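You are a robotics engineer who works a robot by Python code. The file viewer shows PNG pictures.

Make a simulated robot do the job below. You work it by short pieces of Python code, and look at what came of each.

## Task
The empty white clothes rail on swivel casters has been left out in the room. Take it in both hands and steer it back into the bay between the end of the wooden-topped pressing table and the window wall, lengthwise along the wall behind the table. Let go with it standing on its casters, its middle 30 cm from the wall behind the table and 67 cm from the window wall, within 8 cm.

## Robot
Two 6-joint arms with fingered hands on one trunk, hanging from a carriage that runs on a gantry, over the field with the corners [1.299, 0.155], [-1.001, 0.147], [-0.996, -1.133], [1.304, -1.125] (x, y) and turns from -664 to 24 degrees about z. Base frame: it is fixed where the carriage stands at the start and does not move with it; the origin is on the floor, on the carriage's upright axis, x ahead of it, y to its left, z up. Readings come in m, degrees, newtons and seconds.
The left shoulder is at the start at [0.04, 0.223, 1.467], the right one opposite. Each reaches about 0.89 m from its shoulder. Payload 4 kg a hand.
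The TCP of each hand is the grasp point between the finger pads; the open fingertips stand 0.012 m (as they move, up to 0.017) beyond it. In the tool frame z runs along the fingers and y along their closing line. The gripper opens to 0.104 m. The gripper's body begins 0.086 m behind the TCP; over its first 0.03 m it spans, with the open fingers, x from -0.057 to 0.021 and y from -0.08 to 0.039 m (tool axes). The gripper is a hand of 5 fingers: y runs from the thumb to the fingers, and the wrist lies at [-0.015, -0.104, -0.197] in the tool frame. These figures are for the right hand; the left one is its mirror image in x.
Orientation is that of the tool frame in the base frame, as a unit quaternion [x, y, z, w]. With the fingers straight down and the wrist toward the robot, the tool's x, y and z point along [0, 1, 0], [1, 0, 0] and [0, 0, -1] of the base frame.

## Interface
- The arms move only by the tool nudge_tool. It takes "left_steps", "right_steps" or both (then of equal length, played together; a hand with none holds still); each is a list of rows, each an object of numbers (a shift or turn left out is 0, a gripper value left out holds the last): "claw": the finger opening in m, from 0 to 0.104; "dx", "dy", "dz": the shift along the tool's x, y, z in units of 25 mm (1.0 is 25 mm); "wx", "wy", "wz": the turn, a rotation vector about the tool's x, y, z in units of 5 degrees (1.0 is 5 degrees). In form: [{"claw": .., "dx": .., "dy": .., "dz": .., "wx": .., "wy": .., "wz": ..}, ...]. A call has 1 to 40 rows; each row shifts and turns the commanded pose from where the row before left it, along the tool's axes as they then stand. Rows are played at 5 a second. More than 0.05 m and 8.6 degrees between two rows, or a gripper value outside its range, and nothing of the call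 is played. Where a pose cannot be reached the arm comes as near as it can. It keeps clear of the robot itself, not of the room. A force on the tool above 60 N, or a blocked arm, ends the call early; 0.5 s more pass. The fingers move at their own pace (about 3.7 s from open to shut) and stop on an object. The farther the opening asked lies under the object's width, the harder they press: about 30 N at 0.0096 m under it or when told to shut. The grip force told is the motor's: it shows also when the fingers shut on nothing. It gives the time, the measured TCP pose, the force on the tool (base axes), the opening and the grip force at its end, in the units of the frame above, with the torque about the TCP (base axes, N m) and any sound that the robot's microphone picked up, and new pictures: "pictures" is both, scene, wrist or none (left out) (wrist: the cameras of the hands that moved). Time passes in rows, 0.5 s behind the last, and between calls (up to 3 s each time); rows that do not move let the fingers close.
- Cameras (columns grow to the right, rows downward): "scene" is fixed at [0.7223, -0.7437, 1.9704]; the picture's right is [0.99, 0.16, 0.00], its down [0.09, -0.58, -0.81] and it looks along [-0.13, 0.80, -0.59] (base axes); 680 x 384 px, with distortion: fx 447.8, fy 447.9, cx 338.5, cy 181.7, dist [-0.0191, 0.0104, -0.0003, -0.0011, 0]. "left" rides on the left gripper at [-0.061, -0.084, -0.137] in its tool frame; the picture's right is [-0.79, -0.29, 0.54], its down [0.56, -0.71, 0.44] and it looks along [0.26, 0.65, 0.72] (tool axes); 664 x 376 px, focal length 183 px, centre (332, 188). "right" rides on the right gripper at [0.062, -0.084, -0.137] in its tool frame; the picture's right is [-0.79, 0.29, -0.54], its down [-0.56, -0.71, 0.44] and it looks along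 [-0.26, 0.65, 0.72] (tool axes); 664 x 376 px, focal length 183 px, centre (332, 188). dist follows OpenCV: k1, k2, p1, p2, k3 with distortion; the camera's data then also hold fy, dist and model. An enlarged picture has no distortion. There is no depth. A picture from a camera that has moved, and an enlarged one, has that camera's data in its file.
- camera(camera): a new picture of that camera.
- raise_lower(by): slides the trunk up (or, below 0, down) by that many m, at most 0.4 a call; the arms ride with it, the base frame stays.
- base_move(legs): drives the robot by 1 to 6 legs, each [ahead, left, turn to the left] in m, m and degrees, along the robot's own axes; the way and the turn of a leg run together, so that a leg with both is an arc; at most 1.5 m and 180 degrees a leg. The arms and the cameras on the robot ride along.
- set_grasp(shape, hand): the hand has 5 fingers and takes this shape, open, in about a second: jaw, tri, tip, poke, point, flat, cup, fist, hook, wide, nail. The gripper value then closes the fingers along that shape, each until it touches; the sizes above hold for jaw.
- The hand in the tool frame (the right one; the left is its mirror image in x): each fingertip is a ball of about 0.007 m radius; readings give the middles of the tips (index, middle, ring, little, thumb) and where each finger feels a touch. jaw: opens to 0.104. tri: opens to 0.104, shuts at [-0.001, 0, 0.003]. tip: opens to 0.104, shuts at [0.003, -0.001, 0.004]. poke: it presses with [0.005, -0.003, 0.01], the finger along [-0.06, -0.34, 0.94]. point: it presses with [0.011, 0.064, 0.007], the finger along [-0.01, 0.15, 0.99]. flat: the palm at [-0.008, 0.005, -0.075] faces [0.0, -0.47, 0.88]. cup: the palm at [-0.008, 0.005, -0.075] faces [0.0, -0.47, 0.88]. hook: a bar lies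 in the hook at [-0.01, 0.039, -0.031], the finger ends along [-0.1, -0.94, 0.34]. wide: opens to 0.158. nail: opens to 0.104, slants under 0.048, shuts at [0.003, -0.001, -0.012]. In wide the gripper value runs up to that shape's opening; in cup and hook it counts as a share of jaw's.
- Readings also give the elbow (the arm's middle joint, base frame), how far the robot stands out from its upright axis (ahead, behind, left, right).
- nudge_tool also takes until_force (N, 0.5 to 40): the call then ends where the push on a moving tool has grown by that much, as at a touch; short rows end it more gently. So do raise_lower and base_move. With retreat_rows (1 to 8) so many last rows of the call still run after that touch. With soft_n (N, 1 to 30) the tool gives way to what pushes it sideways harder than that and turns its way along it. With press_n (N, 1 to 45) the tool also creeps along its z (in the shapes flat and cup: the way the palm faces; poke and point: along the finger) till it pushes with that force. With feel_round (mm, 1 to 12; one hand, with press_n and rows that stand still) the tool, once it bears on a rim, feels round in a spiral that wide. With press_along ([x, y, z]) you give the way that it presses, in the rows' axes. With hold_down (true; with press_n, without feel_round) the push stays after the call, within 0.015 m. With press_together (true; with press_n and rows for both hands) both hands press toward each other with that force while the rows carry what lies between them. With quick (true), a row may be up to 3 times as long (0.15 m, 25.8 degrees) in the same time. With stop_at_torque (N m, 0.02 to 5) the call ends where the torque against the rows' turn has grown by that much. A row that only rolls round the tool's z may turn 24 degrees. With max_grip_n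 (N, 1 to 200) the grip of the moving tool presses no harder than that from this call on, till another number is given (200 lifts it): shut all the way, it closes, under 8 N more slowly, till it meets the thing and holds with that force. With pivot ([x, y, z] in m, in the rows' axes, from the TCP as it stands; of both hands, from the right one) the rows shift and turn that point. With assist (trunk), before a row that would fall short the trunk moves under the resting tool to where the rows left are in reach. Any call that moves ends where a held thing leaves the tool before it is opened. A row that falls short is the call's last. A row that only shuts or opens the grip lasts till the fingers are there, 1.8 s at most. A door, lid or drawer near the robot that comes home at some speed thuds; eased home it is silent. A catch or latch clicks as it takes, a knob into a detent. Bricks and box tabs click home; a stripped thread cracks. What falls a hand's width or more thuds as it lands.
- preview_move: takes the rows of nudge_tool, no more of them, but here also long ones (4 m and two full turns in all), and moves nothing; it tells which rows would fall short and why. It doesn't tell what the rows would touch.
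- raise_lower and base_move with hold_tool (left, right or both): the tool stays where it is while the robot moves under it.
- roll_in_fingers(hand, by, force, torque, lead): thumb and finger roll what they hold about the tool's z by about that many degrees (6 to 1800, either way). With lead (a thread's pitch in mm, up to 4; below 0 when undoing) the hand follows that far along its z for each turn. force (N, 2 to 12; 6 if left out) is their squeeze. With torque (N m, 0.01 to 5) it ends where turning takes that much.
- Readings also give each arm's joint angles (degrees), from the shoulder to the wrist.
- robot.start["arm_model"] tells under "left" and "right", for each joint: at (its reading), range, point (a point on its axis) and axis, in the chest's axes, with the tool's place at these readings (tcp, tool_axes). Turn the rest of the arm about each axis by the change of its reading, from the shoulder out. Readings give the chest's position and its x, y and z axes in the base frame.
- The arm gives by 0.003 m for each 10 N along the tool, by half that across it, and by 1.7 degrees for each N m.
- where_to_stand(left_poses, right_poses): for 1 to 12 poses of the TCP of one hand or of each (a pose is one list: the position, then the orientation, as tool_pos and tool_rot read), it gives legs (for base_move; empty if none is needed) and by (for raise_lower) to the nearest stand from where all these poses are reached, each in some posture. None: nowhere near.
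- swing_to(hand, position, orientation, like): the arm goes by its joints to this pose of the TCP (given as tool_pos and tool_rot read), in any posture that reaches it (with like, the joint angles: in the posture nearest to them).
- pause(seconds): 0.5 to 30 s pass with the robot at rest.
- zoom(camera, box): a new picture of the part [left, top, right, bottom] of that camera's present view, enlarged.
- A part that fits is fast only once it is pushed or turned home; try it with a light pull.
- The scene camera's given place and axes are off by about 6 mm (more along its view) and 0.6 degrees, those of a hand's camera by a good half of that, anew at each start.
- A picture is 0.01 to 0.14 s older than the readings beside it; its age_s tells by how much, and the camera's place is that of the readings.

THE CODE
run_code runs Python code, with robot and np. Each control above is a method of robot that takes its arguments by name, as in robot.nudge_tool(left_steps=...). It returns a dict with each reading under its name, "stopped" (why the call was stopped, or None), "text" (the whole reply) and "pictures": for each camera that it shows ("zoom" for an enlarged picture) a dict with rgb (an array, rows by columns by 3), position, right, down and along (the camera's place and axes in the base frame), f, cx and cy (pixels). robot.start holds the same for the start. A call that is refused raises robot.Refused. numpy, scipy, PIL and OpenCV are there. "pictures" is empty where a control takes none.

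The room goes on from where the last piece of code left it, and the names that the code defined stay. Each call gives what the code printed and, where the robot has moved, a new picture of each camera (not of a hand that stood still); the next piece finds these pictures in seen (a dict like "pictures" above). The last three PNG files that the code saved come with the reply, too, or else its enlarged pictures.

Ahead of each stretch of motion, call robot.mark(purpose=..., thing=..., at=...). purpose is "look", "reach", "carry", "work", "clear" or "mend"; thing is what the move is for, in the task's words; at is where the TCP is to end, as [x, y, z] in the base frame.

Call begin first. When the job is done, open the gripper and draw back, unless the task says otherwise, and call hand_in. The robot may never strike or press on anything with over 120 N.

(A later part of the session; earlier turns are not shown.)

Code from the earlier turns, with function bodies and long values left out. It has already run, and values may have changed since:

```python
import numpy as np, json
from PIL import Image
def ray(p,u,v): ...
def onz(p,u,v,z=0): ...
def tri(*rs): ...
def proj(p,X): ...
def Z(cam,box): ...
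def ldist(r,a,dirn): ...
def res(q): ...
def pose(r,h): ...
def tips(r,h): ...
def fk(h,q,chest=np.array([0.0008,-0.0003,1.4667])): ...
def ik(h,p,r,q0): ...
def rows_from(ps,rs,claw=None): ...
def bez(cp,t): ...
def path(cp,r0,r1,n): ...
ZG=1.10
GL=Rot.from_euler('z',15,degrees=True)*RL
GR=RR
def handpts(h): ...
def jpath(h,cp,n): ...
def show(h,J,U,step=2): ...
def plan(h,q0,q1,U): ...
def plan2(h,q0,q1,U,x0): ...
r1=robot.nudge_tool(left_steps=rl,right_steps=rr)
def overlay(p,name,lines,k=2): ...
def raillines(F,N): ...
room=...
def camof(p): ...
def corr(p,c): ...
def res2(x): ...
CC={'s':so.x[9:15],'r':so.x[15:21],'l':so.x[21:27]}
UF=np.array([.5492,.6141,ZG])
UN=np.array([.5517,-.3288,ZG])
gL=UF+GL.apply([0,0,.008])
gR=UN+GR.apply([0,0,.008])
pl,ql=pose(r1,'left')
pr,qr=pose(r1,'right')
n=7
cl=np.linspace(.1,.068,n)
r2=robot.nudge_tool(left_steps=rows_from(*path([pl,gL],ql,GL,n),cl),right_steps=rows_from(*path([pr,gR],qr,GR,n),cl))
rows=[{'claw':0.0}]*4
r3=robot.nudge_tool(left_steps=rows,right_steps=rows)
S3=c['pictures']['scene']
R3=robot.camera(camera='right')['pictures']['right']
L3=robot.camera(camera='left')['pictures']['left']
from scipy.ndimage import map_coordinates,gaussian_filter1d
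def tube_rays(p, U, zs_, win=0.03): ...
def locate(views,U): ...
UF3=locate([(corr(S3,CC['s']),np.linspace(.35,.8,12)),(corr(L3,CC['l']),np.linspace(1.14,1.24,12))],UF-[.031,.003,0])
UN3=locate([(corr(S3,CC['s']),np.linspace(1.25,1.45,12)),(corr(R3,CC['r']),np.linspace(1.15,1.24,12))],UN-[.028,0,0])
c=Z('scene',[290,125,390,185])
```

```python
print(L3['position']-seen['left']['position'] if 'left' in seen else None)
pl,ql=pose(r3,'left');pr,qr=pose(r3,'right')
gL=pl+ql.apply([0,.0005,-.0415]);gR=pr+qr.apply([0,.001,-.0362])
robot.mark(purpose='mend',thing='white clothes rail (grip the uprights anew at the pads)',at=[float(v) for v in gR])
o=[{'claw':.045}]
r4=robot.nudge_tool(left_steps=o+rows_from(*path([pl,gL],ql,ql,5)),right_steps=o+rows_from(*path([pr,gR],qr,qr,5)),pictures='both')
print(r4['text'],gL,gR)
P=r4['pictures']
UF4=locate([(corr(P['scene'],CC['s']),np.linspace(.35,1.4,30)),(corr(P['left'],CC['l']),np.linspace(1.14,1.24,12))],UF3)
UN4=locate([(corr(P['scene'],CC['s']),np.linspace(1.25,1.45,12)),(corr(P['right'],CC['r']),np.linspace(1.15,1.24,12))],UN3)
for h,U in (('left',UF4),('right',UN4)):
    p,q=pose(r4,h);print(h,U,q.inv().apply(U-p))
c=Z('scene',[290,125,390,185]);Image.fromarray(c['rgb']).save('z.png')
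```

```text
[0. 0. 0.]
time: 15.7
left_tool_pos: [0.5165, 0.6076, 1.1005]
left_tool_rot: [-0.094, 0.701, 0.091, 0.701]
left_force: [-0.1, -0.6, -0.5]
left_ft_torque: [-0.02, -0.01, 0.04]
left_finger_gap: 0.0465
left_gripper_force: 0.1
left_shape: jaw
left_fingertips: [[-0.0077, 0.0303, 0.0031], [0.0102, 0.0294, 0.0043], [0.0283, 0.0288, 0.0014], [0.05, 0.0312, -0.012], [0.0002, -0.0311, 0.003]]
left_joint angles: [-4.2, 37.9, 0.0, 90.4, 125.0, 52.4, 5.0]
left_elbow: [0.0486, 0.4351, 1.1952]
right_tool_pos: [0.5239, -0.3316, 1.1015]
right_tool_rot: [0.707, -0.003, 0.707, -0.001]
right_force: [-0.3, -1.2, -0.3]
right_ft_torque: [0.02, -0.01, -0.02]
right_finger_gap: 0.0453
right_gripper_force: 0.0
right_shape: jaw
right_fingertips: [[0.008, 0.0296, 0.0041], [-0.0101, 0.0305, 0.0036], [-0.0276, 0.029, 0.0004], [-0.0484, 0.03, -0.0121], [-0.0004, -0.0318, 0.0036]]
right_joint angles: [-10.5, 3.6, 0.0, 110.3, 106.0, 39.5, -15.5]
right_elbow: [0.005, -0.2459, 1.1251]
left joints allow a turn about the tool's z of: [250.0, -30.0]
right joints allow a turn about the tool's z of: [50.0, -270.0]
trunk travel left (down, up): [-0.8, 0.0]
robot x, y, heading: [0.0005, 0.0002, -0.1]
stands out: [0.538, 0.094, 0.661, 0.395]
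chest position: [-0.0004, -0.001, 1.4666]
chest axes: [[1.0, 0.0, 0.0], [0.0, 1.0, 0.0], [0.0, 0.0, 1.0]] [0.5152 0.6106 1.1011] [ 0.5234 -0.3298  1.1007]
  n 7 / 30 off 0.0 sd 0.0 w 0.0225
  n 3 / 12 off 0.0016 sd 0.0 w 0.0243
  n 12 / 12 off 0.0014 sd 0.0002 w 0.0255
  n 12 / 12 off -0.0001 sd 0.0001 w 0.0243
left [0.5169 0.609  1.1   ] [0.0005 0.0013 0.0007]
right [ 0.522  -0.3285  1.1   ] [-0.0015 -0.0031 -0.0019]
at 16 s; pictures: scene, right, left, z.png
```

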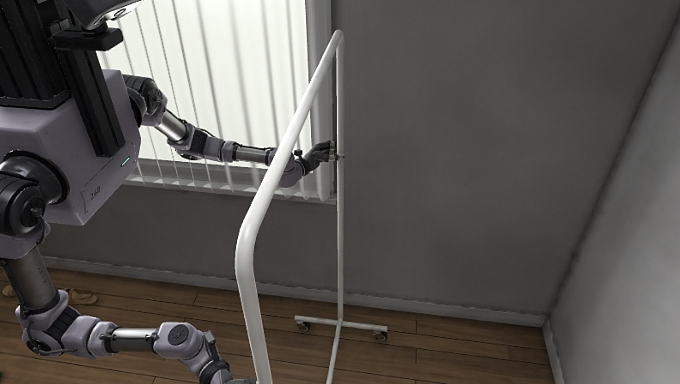

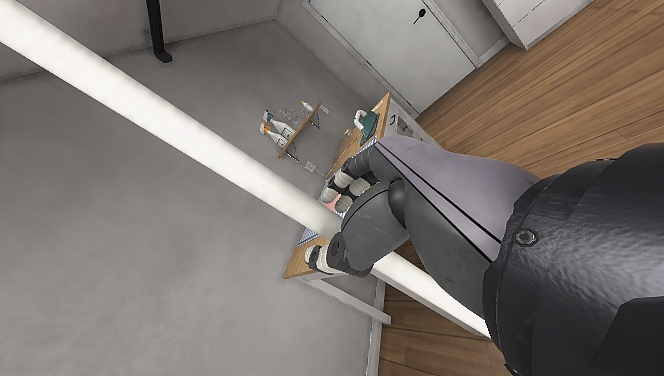

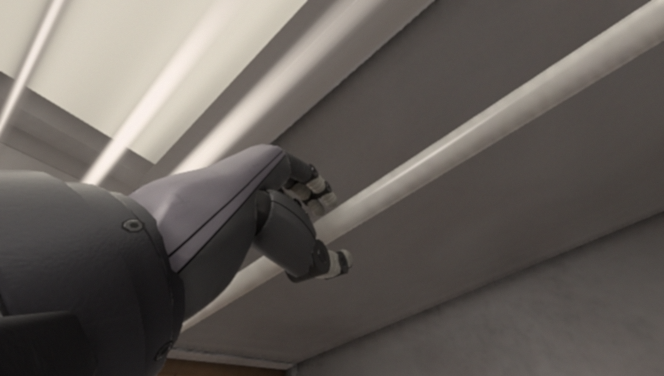

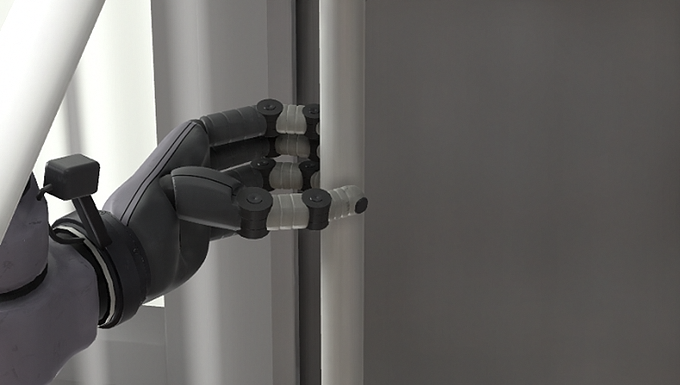

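```python
r5=robot.nudge_tool(left_steps=[{'claw':.04,'dy':.002/.025}]+[{'claw':0.0}]*3,right_steps=[{'claw':.04,'dy':-.002/.025,'dz':-.002/.025}]+[{'claw':0.0}]*3,max_grip_n=15)
print(r5['text'])
```

```text
time: 17.9
left_tool_pos: [0.5149, 0.6098, 1.1016]
left_tool_rot: [-0.094, 0.701, 0.092, 0.701]
left_force: [-0.7, 1.9, -0.9]
left_mean force: [-0.86, 2.25, 0.2]
left_ft_torque: [0.05, 0.02, 0.02]
left_finger_gap: 0.0185
left_gripper_force: 14.8
left_shape: jaw
left_fingertips: [[-0.0068, 0.0159, 0.0041], [0.0095, 0.0162, 0.0037], [0.0271, 0.0167, 0.001], [0.045, 0.0106, -0.0135], [0.0003, -0.0177, 0.0023]]
left_touch: [[-0.0071, 0.0112, 0.0041], [0.0105, 0.0121, 0.0032], [0.0269, 0.0117, 0.0003], [0.0444, 0.0067, -0.0086], [0.0006, -0.013, 0.0019]]
left_joint angles: [-4.3, 38.1, 0.0, 90.2, 125.0, 52.3, 5.3]
left_elbow: [0.0505, 0.4339, 1.1952]
right_tool_pos: [0.5225, -0.3283, 1.1015]
right_tool_rot: [0.707, -0.003, 0.707, -0.001]
right_force: [1.5, 0.2, -0.4]
right_mean force: [0.97, 0.49, 0.11]
right_ft_torque: [-0.1, 0.04, -0.04]
right_finger_gap: 0.021
right_gripper_force: 14.9
right_shape: jaw
right_fingertips: [[0.0066, 0.0187, 0.0043], [-0.0102, 0.0199, 0.0047], [-0.0277, 0.02, -0.0003], [-0.0458, 0.0139, -0.0119], [0.0002, -0.0154, 0.0023]]
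right_touch: [[0.0077, 0.0138, 0.0027], [-0.0101, 0.0141, 0.0023], [-0.0278, 0.0143, 0.0001], [-0.0463, 0.0109, -0.0081], [-0.0003, -0.0105, 0.0024]]
right_joint angles: [-10.7, 3.1, 0.0, 110.6, 105.6, 39.4, -15.7]
right_elbow: [0.0051, -0.2441, 1.1202]
left joints allow a turn about the tool's z of: [250.0, -30.0]
right joints allow a turn about the tool's z of: [50.0, -270.0]
trunk travel left (down, up): [-0.8, 0.0]
robot x, y, heading: [0.0005, 0.0002, -0.1]
stands out: [0.537, 0.094, 0.656, 0.386]
chest position: [-0.0004, -0.0008, 1.4666]
chest axes: [[1.0, 0.0001, 0.0], [-0.0001, 1.0, 0.0002], [0.0, -0.0002, 1.0]]
at 18 s; pictures: scene, right, left
```

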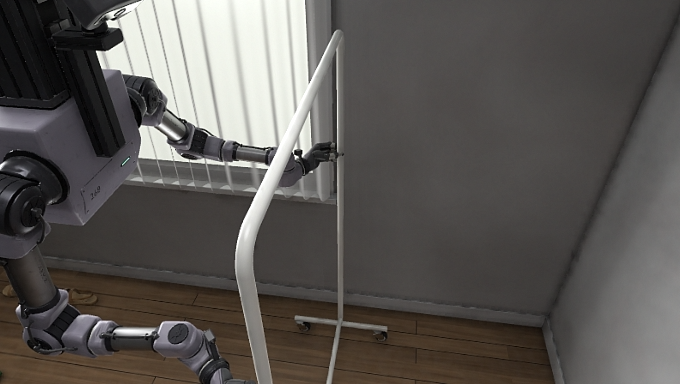

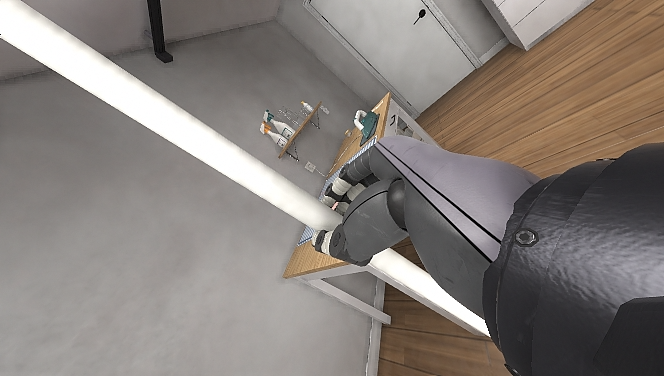

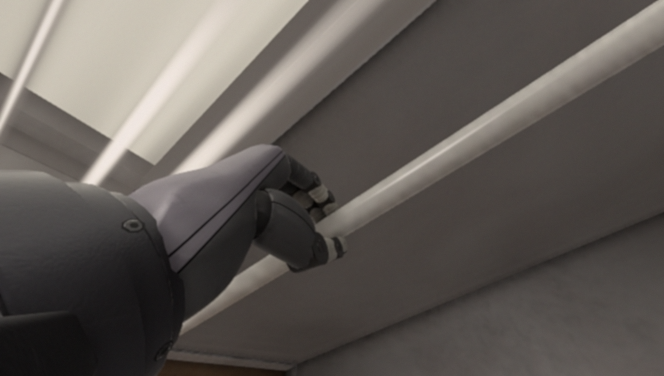

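```python
robot.mark(purpose='carry',thing='white clothes rail, into the bay between the pressing table and the window wall',at=[1.2575,-0.3133,1.10])
r6=robot.base_move(legs=[[0.735,0.016,0]])
print(r6['text'])
```

```text
time: 22.0
left_tool_pos: [1.2547, 0.6271, 1.101]
left_tool_rot: [-0.094, 0.701, 0.092, 0.701]
left_force: [-0.5, 3.0, 0.0]
left_ft_torque: [0.01, 0.02, 0.04]
left_finger_gap: 0.0189
left_gripper_force: 14.3
left_shape: jaw
left_fingertips: [[-0.0068, 0.0159, 0.0041], [0.0095, 0.0162, 0.0037], [0.0272, 0.0173, 0.0002], [0.0451, 0.0112, -0.0139], [0.001, -0.0181, 0.0021]]
left_touch: [[-0.0077, 0.011, 0.004], [0.0094, 0.0124, 0.0034], [0.0271, 0.0117, 0.0005], -, [0.0012, -0.0127, 0.0021]]
left_joint angles: [-4.2, 38.1, 0.0, 90.1, 125.1, 52.3, 5.3]
left_elbow: [0.7894, 0.4545, 1.1964]
right_tool_pos: [1.2617, -0.3108, 1.1006]
right_tool_rot: [0.708, -0.001, 0.706, -0.001]
right_force: [1.4, 0.1, 0.6]
right_ft_torque: [-0.07, 0.07, 0.0]
right_finger_gap: 0.0208
right_gripper_force: 15.0
right_shape: jaw
right_fingertips: [[0.0066, 0.0187, 0.0043], [-0.0099, 0.0192, 0.0043], [-0.0277, 0.02, -0.0003], [-0.0464, 0.0147, -0.0136], [0.0002, -0.0154, 0.0023]]
right_touch: [[0.0074, 0.0145, 0.0031], [-0.0094, 0.015, 0.0037], [-0.0278, 0.0138, -0.0001], [-0.046, 0.01, -0.0086], [0.0005, -0.0111, 0.0024]]
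right_joint angles: [-10.7, 3.1, 0.0, 110.6, 105.6, 39.4, -15.7]
right_elbow: [0.7475, -0.2219, 1.1219]
trunk travel left (down, up): [-0.8, 0.0]
robot x, y, heading: [0.7418, 0.0176, -0.0]
stands out: [0.537, 0.094, 0.656, 0.386]
chest position: [0.7398, 0.0168, 1.4676]
chest axes: [[1.0, 0.0005, 0.0], [-0.0005, 1.0, 0.0003], [0.0, -0.0003, 1.0]]
at 22 s; pictures: scene, right, left
```

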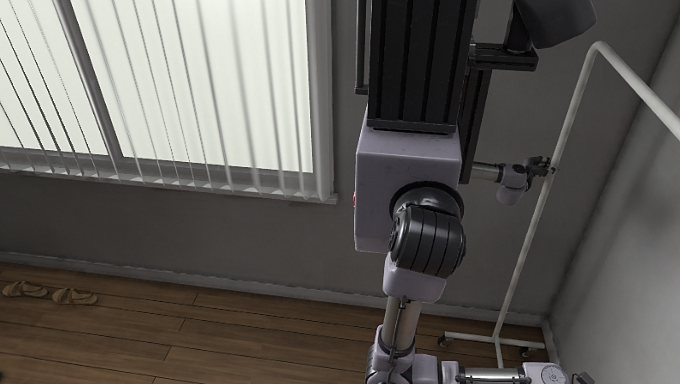

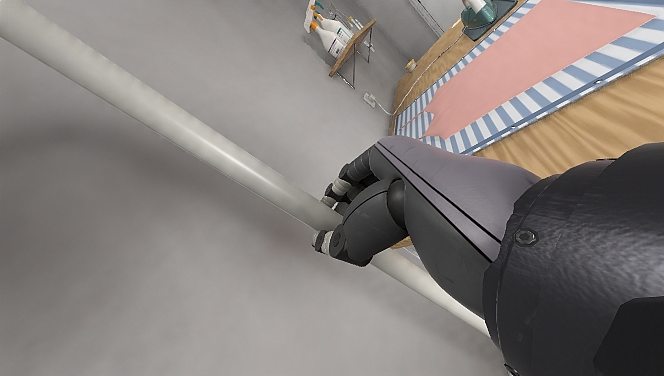

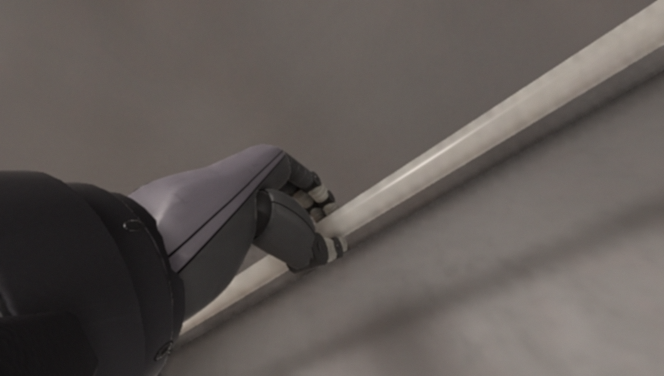

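```python
zf=Z('scene',[425,298,575,383]);zfc=corr(zf,CC['s'])
UF6=np.array([1.256,.627,ZG]);UN6=np.array([1.263,-.3125,ZG])
overlay(zfc,'f.png',raillines(UF6,UN6)+room)
overlay(corr(seen['scene'],CC['s']),'g.png',raillines(UF6,UN6)+room)
overlay(corr(seen['left'],CC['l']),'h.png',raillines(UF6,UN6)+room)
```

```text
at 22 s; pictures: f.png, g.png, h.png
```

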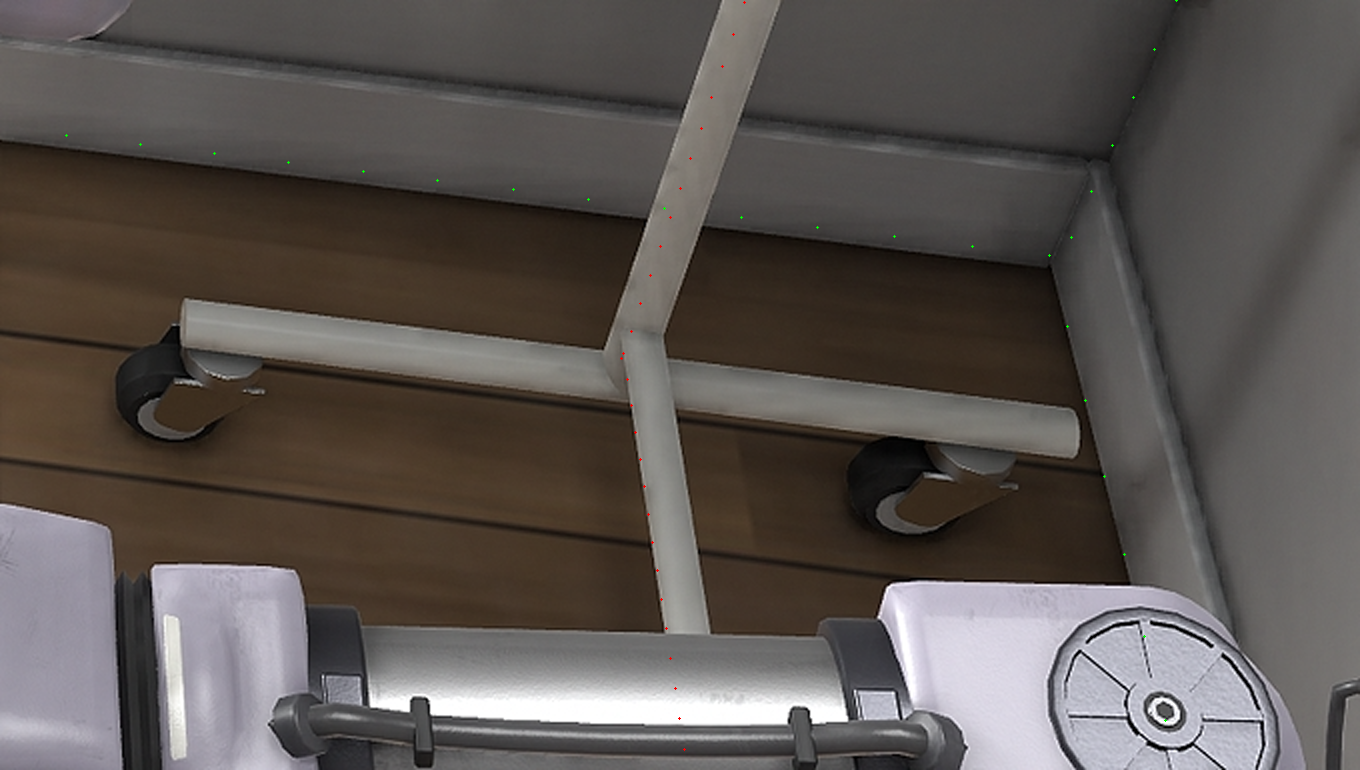

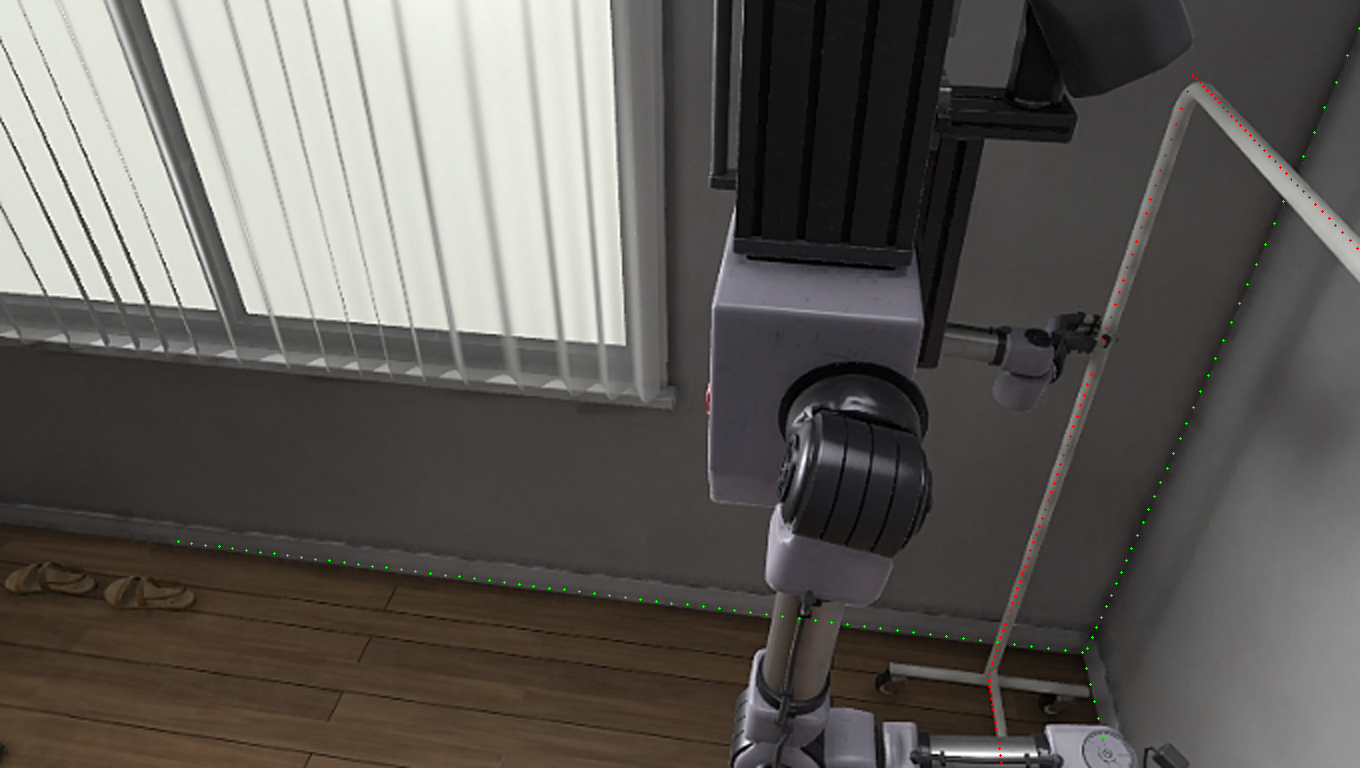

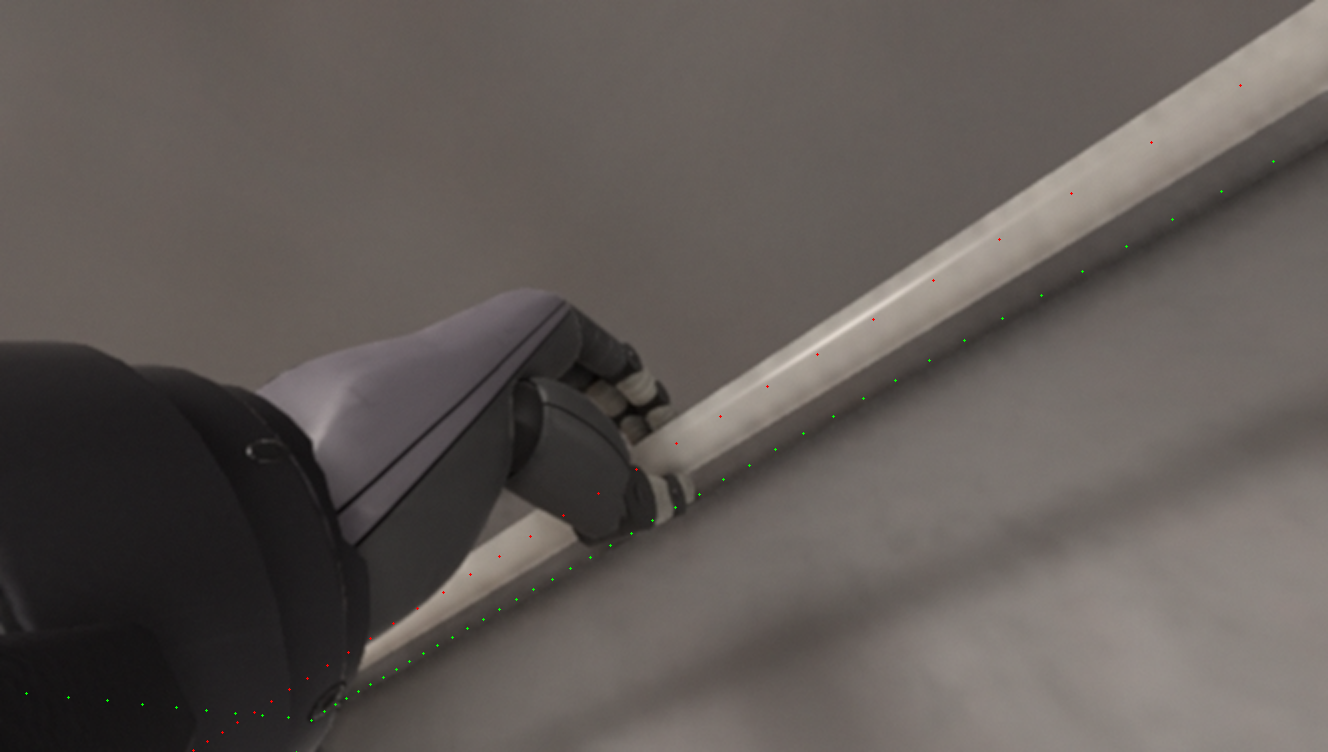

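```python
robot.mark(purpose='clear',thing='white clothes rail',at=[1.012,-0.311,1.10])
r7=robot.nudge_tool(left_steps=[{'claw':.065}],right_steps=[{'claw':.065}])
print({k:r7.get(k) for k in ('stopped','left_finger_gap','right_finger_gap','left_touch','right_touch','left_force','right_force')})
if min(r7['left_finger_gap'],r7['right_finger_gap'])>.05 and not r7.get('left_touch') and not r7.get('right_touch'):
    r8=robot.base_move(legs=[[-0.25,0,0]]);print(r8['text'])
```

```text
{'stopped': None, 'left_finger_gap': 0.0642, 'right_finger_gap': 0.0647, 'left_touch': None, 'right_touch': None, 'left_force': [-0.1, -0.7, 0.6], 'right_force': [0.0, 0.4, 0.1]}
time: 26.1
left_tool_pos: [1.006, 0.6276, 1.102]
left_tool_rot: [-0.095, 0.699, 0.092, 0.703]
left_force: [0.4, 0.0, 0.6]
left_ft_torque: [0.02, 0.04, 0.04]
left_finger_gap: 0.0642
left_gripper_force: 0.0
left_shape: jaw
left_fingertips: [[-0.0095, 0.0393, 0.0036], [0.0102, 0.0405, 0.0031], [0.029, 0.0403, 0.0005], [0.051, 0.0399, -0.0113], [-0.0005, -0.0405, 0.0025]]
left_joint angles: [-4.2, 38.2, 0.0, 90.1, 125.1, 52.2, 5.4]
left_elbow: [0.5435, 0.451, 1.1965]
right_tool_pos: [1.0138, -0.311, 1.1011]
right_tool_rot: [0.707, -0.002, 0.707, -0.002]
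right_force: [-0.2, 0.9, -0.3]
right_ft_torque: [-0.02, -0.01, -0.01]
right_finger_gap: 0.0647
right_gripper_force: 0.1
right_shape: jaw
right_fingertips: [[0.0088, 0.04, 0.0042], [-0.0104, 0.0402, 0.0037], [-0.0287, 0.0405, 0.0015], [-0.0513, 0.0398, -0.0126], [-0.0003, -0.039, 0.0033]]
right_joint angles: [-10.7, 3.1, 0.0, 110.6, 105.6, 39.3, -15.5]
right_elbow: [0.4981, -0.2263, 1.1228]
trunk travel left (down, up): [-0.8, 0.0]
robot x, y, heading: [0.4908, 0.0185, 0.1]
stands out: [0.54, 0.094, 0.668, 0.398]
chest position: [0.4904, 0.0164, 1.4665]
chest axes: [[1.0, 0.0023, -0.0001], [-0.0023, 1.0, 0.0], [0.0001, 0.0, 1.0]]
at 26 s; pictures: scene, right, left
```

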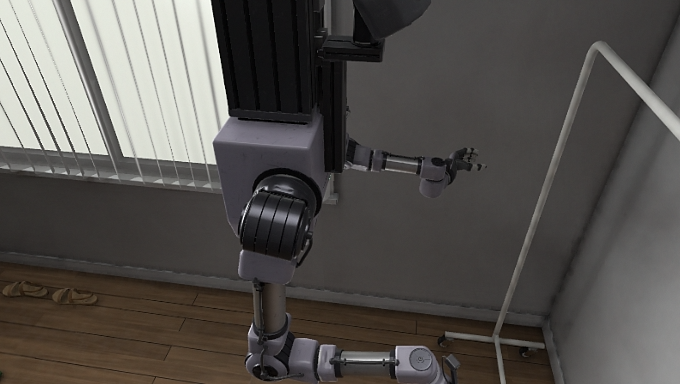

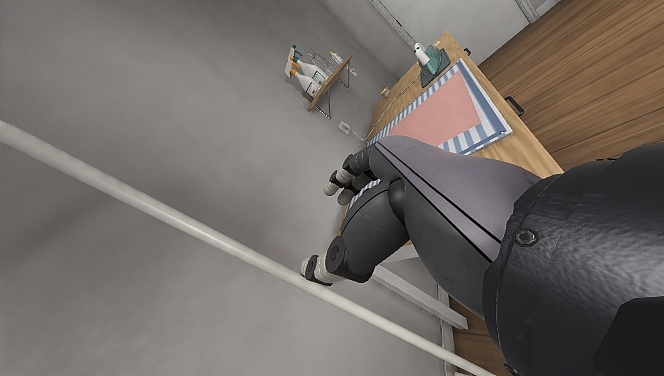

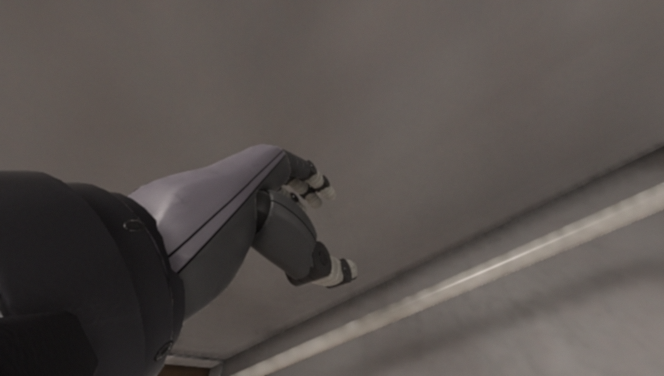

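```python
zg=Z('scene',[425,298,575,383])
overlay(corr(zg,CC['s']),'f.png',raillines(UF6,UN6)+room)
overlay(corr(seen['right'],CC['r']),'g.png',raillines(UF6,UN6)+room)
m=(UF6+UN6)/2;print('middle from back wall',1.557-m[0],'from window wall',.825-m[1])
```

```text
middle from back wall 0.2974999999999999 from window wall 0.66775
at 26 s; pictures: f.png, g.png
```

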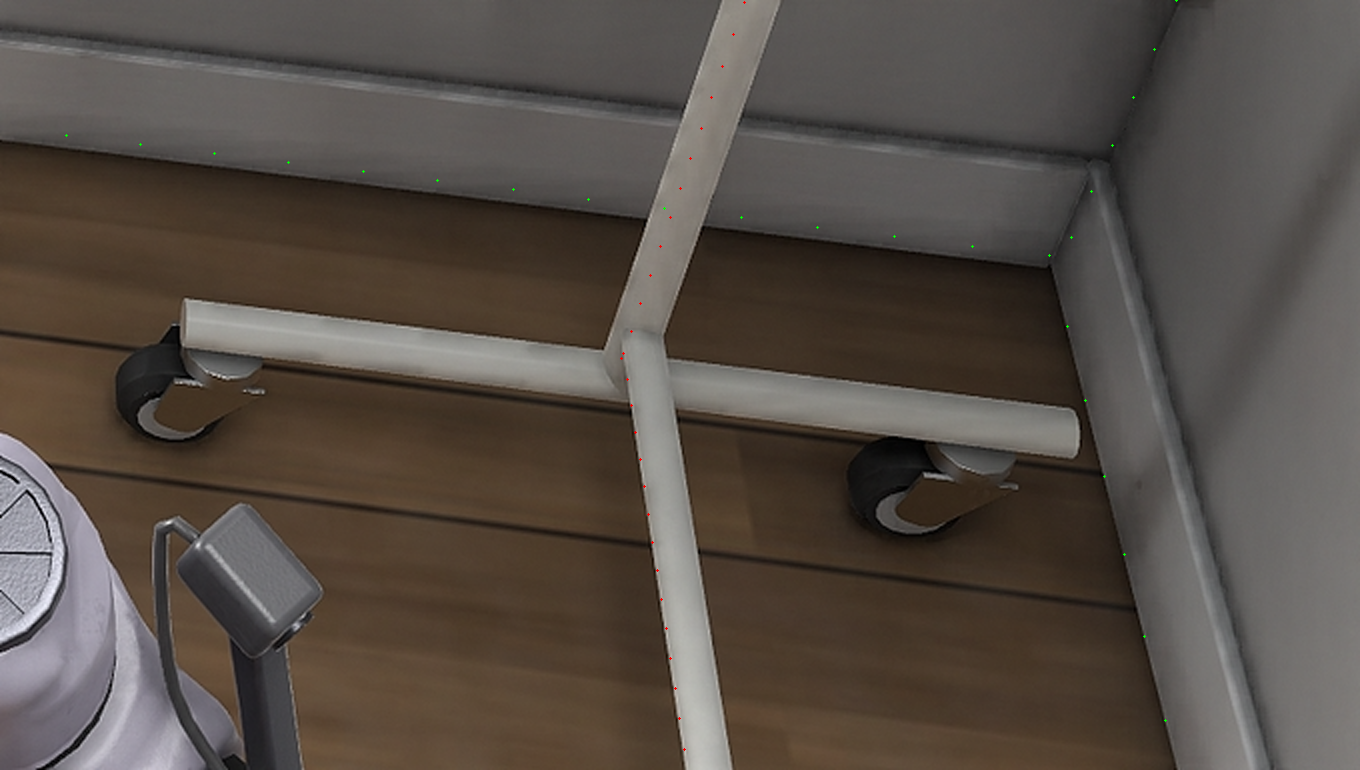

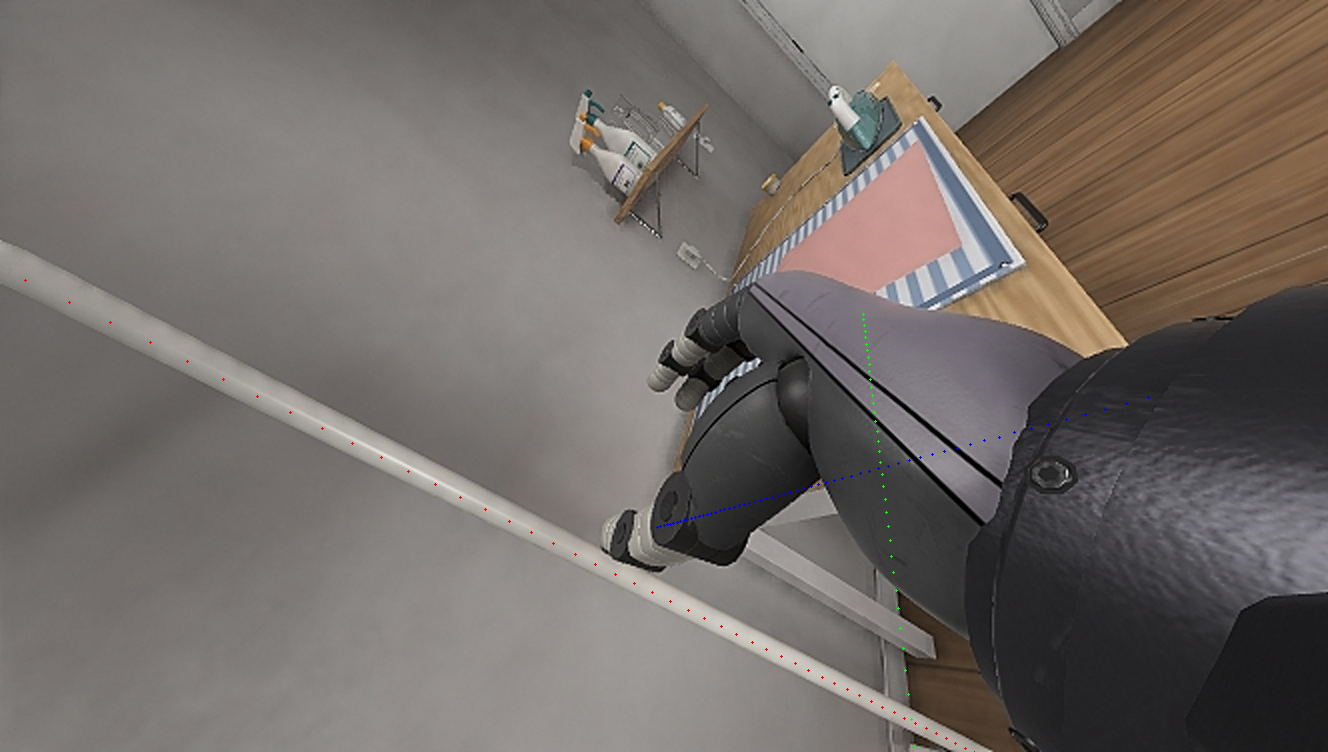

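Request:
hand_in()

```text
Handed in.
```

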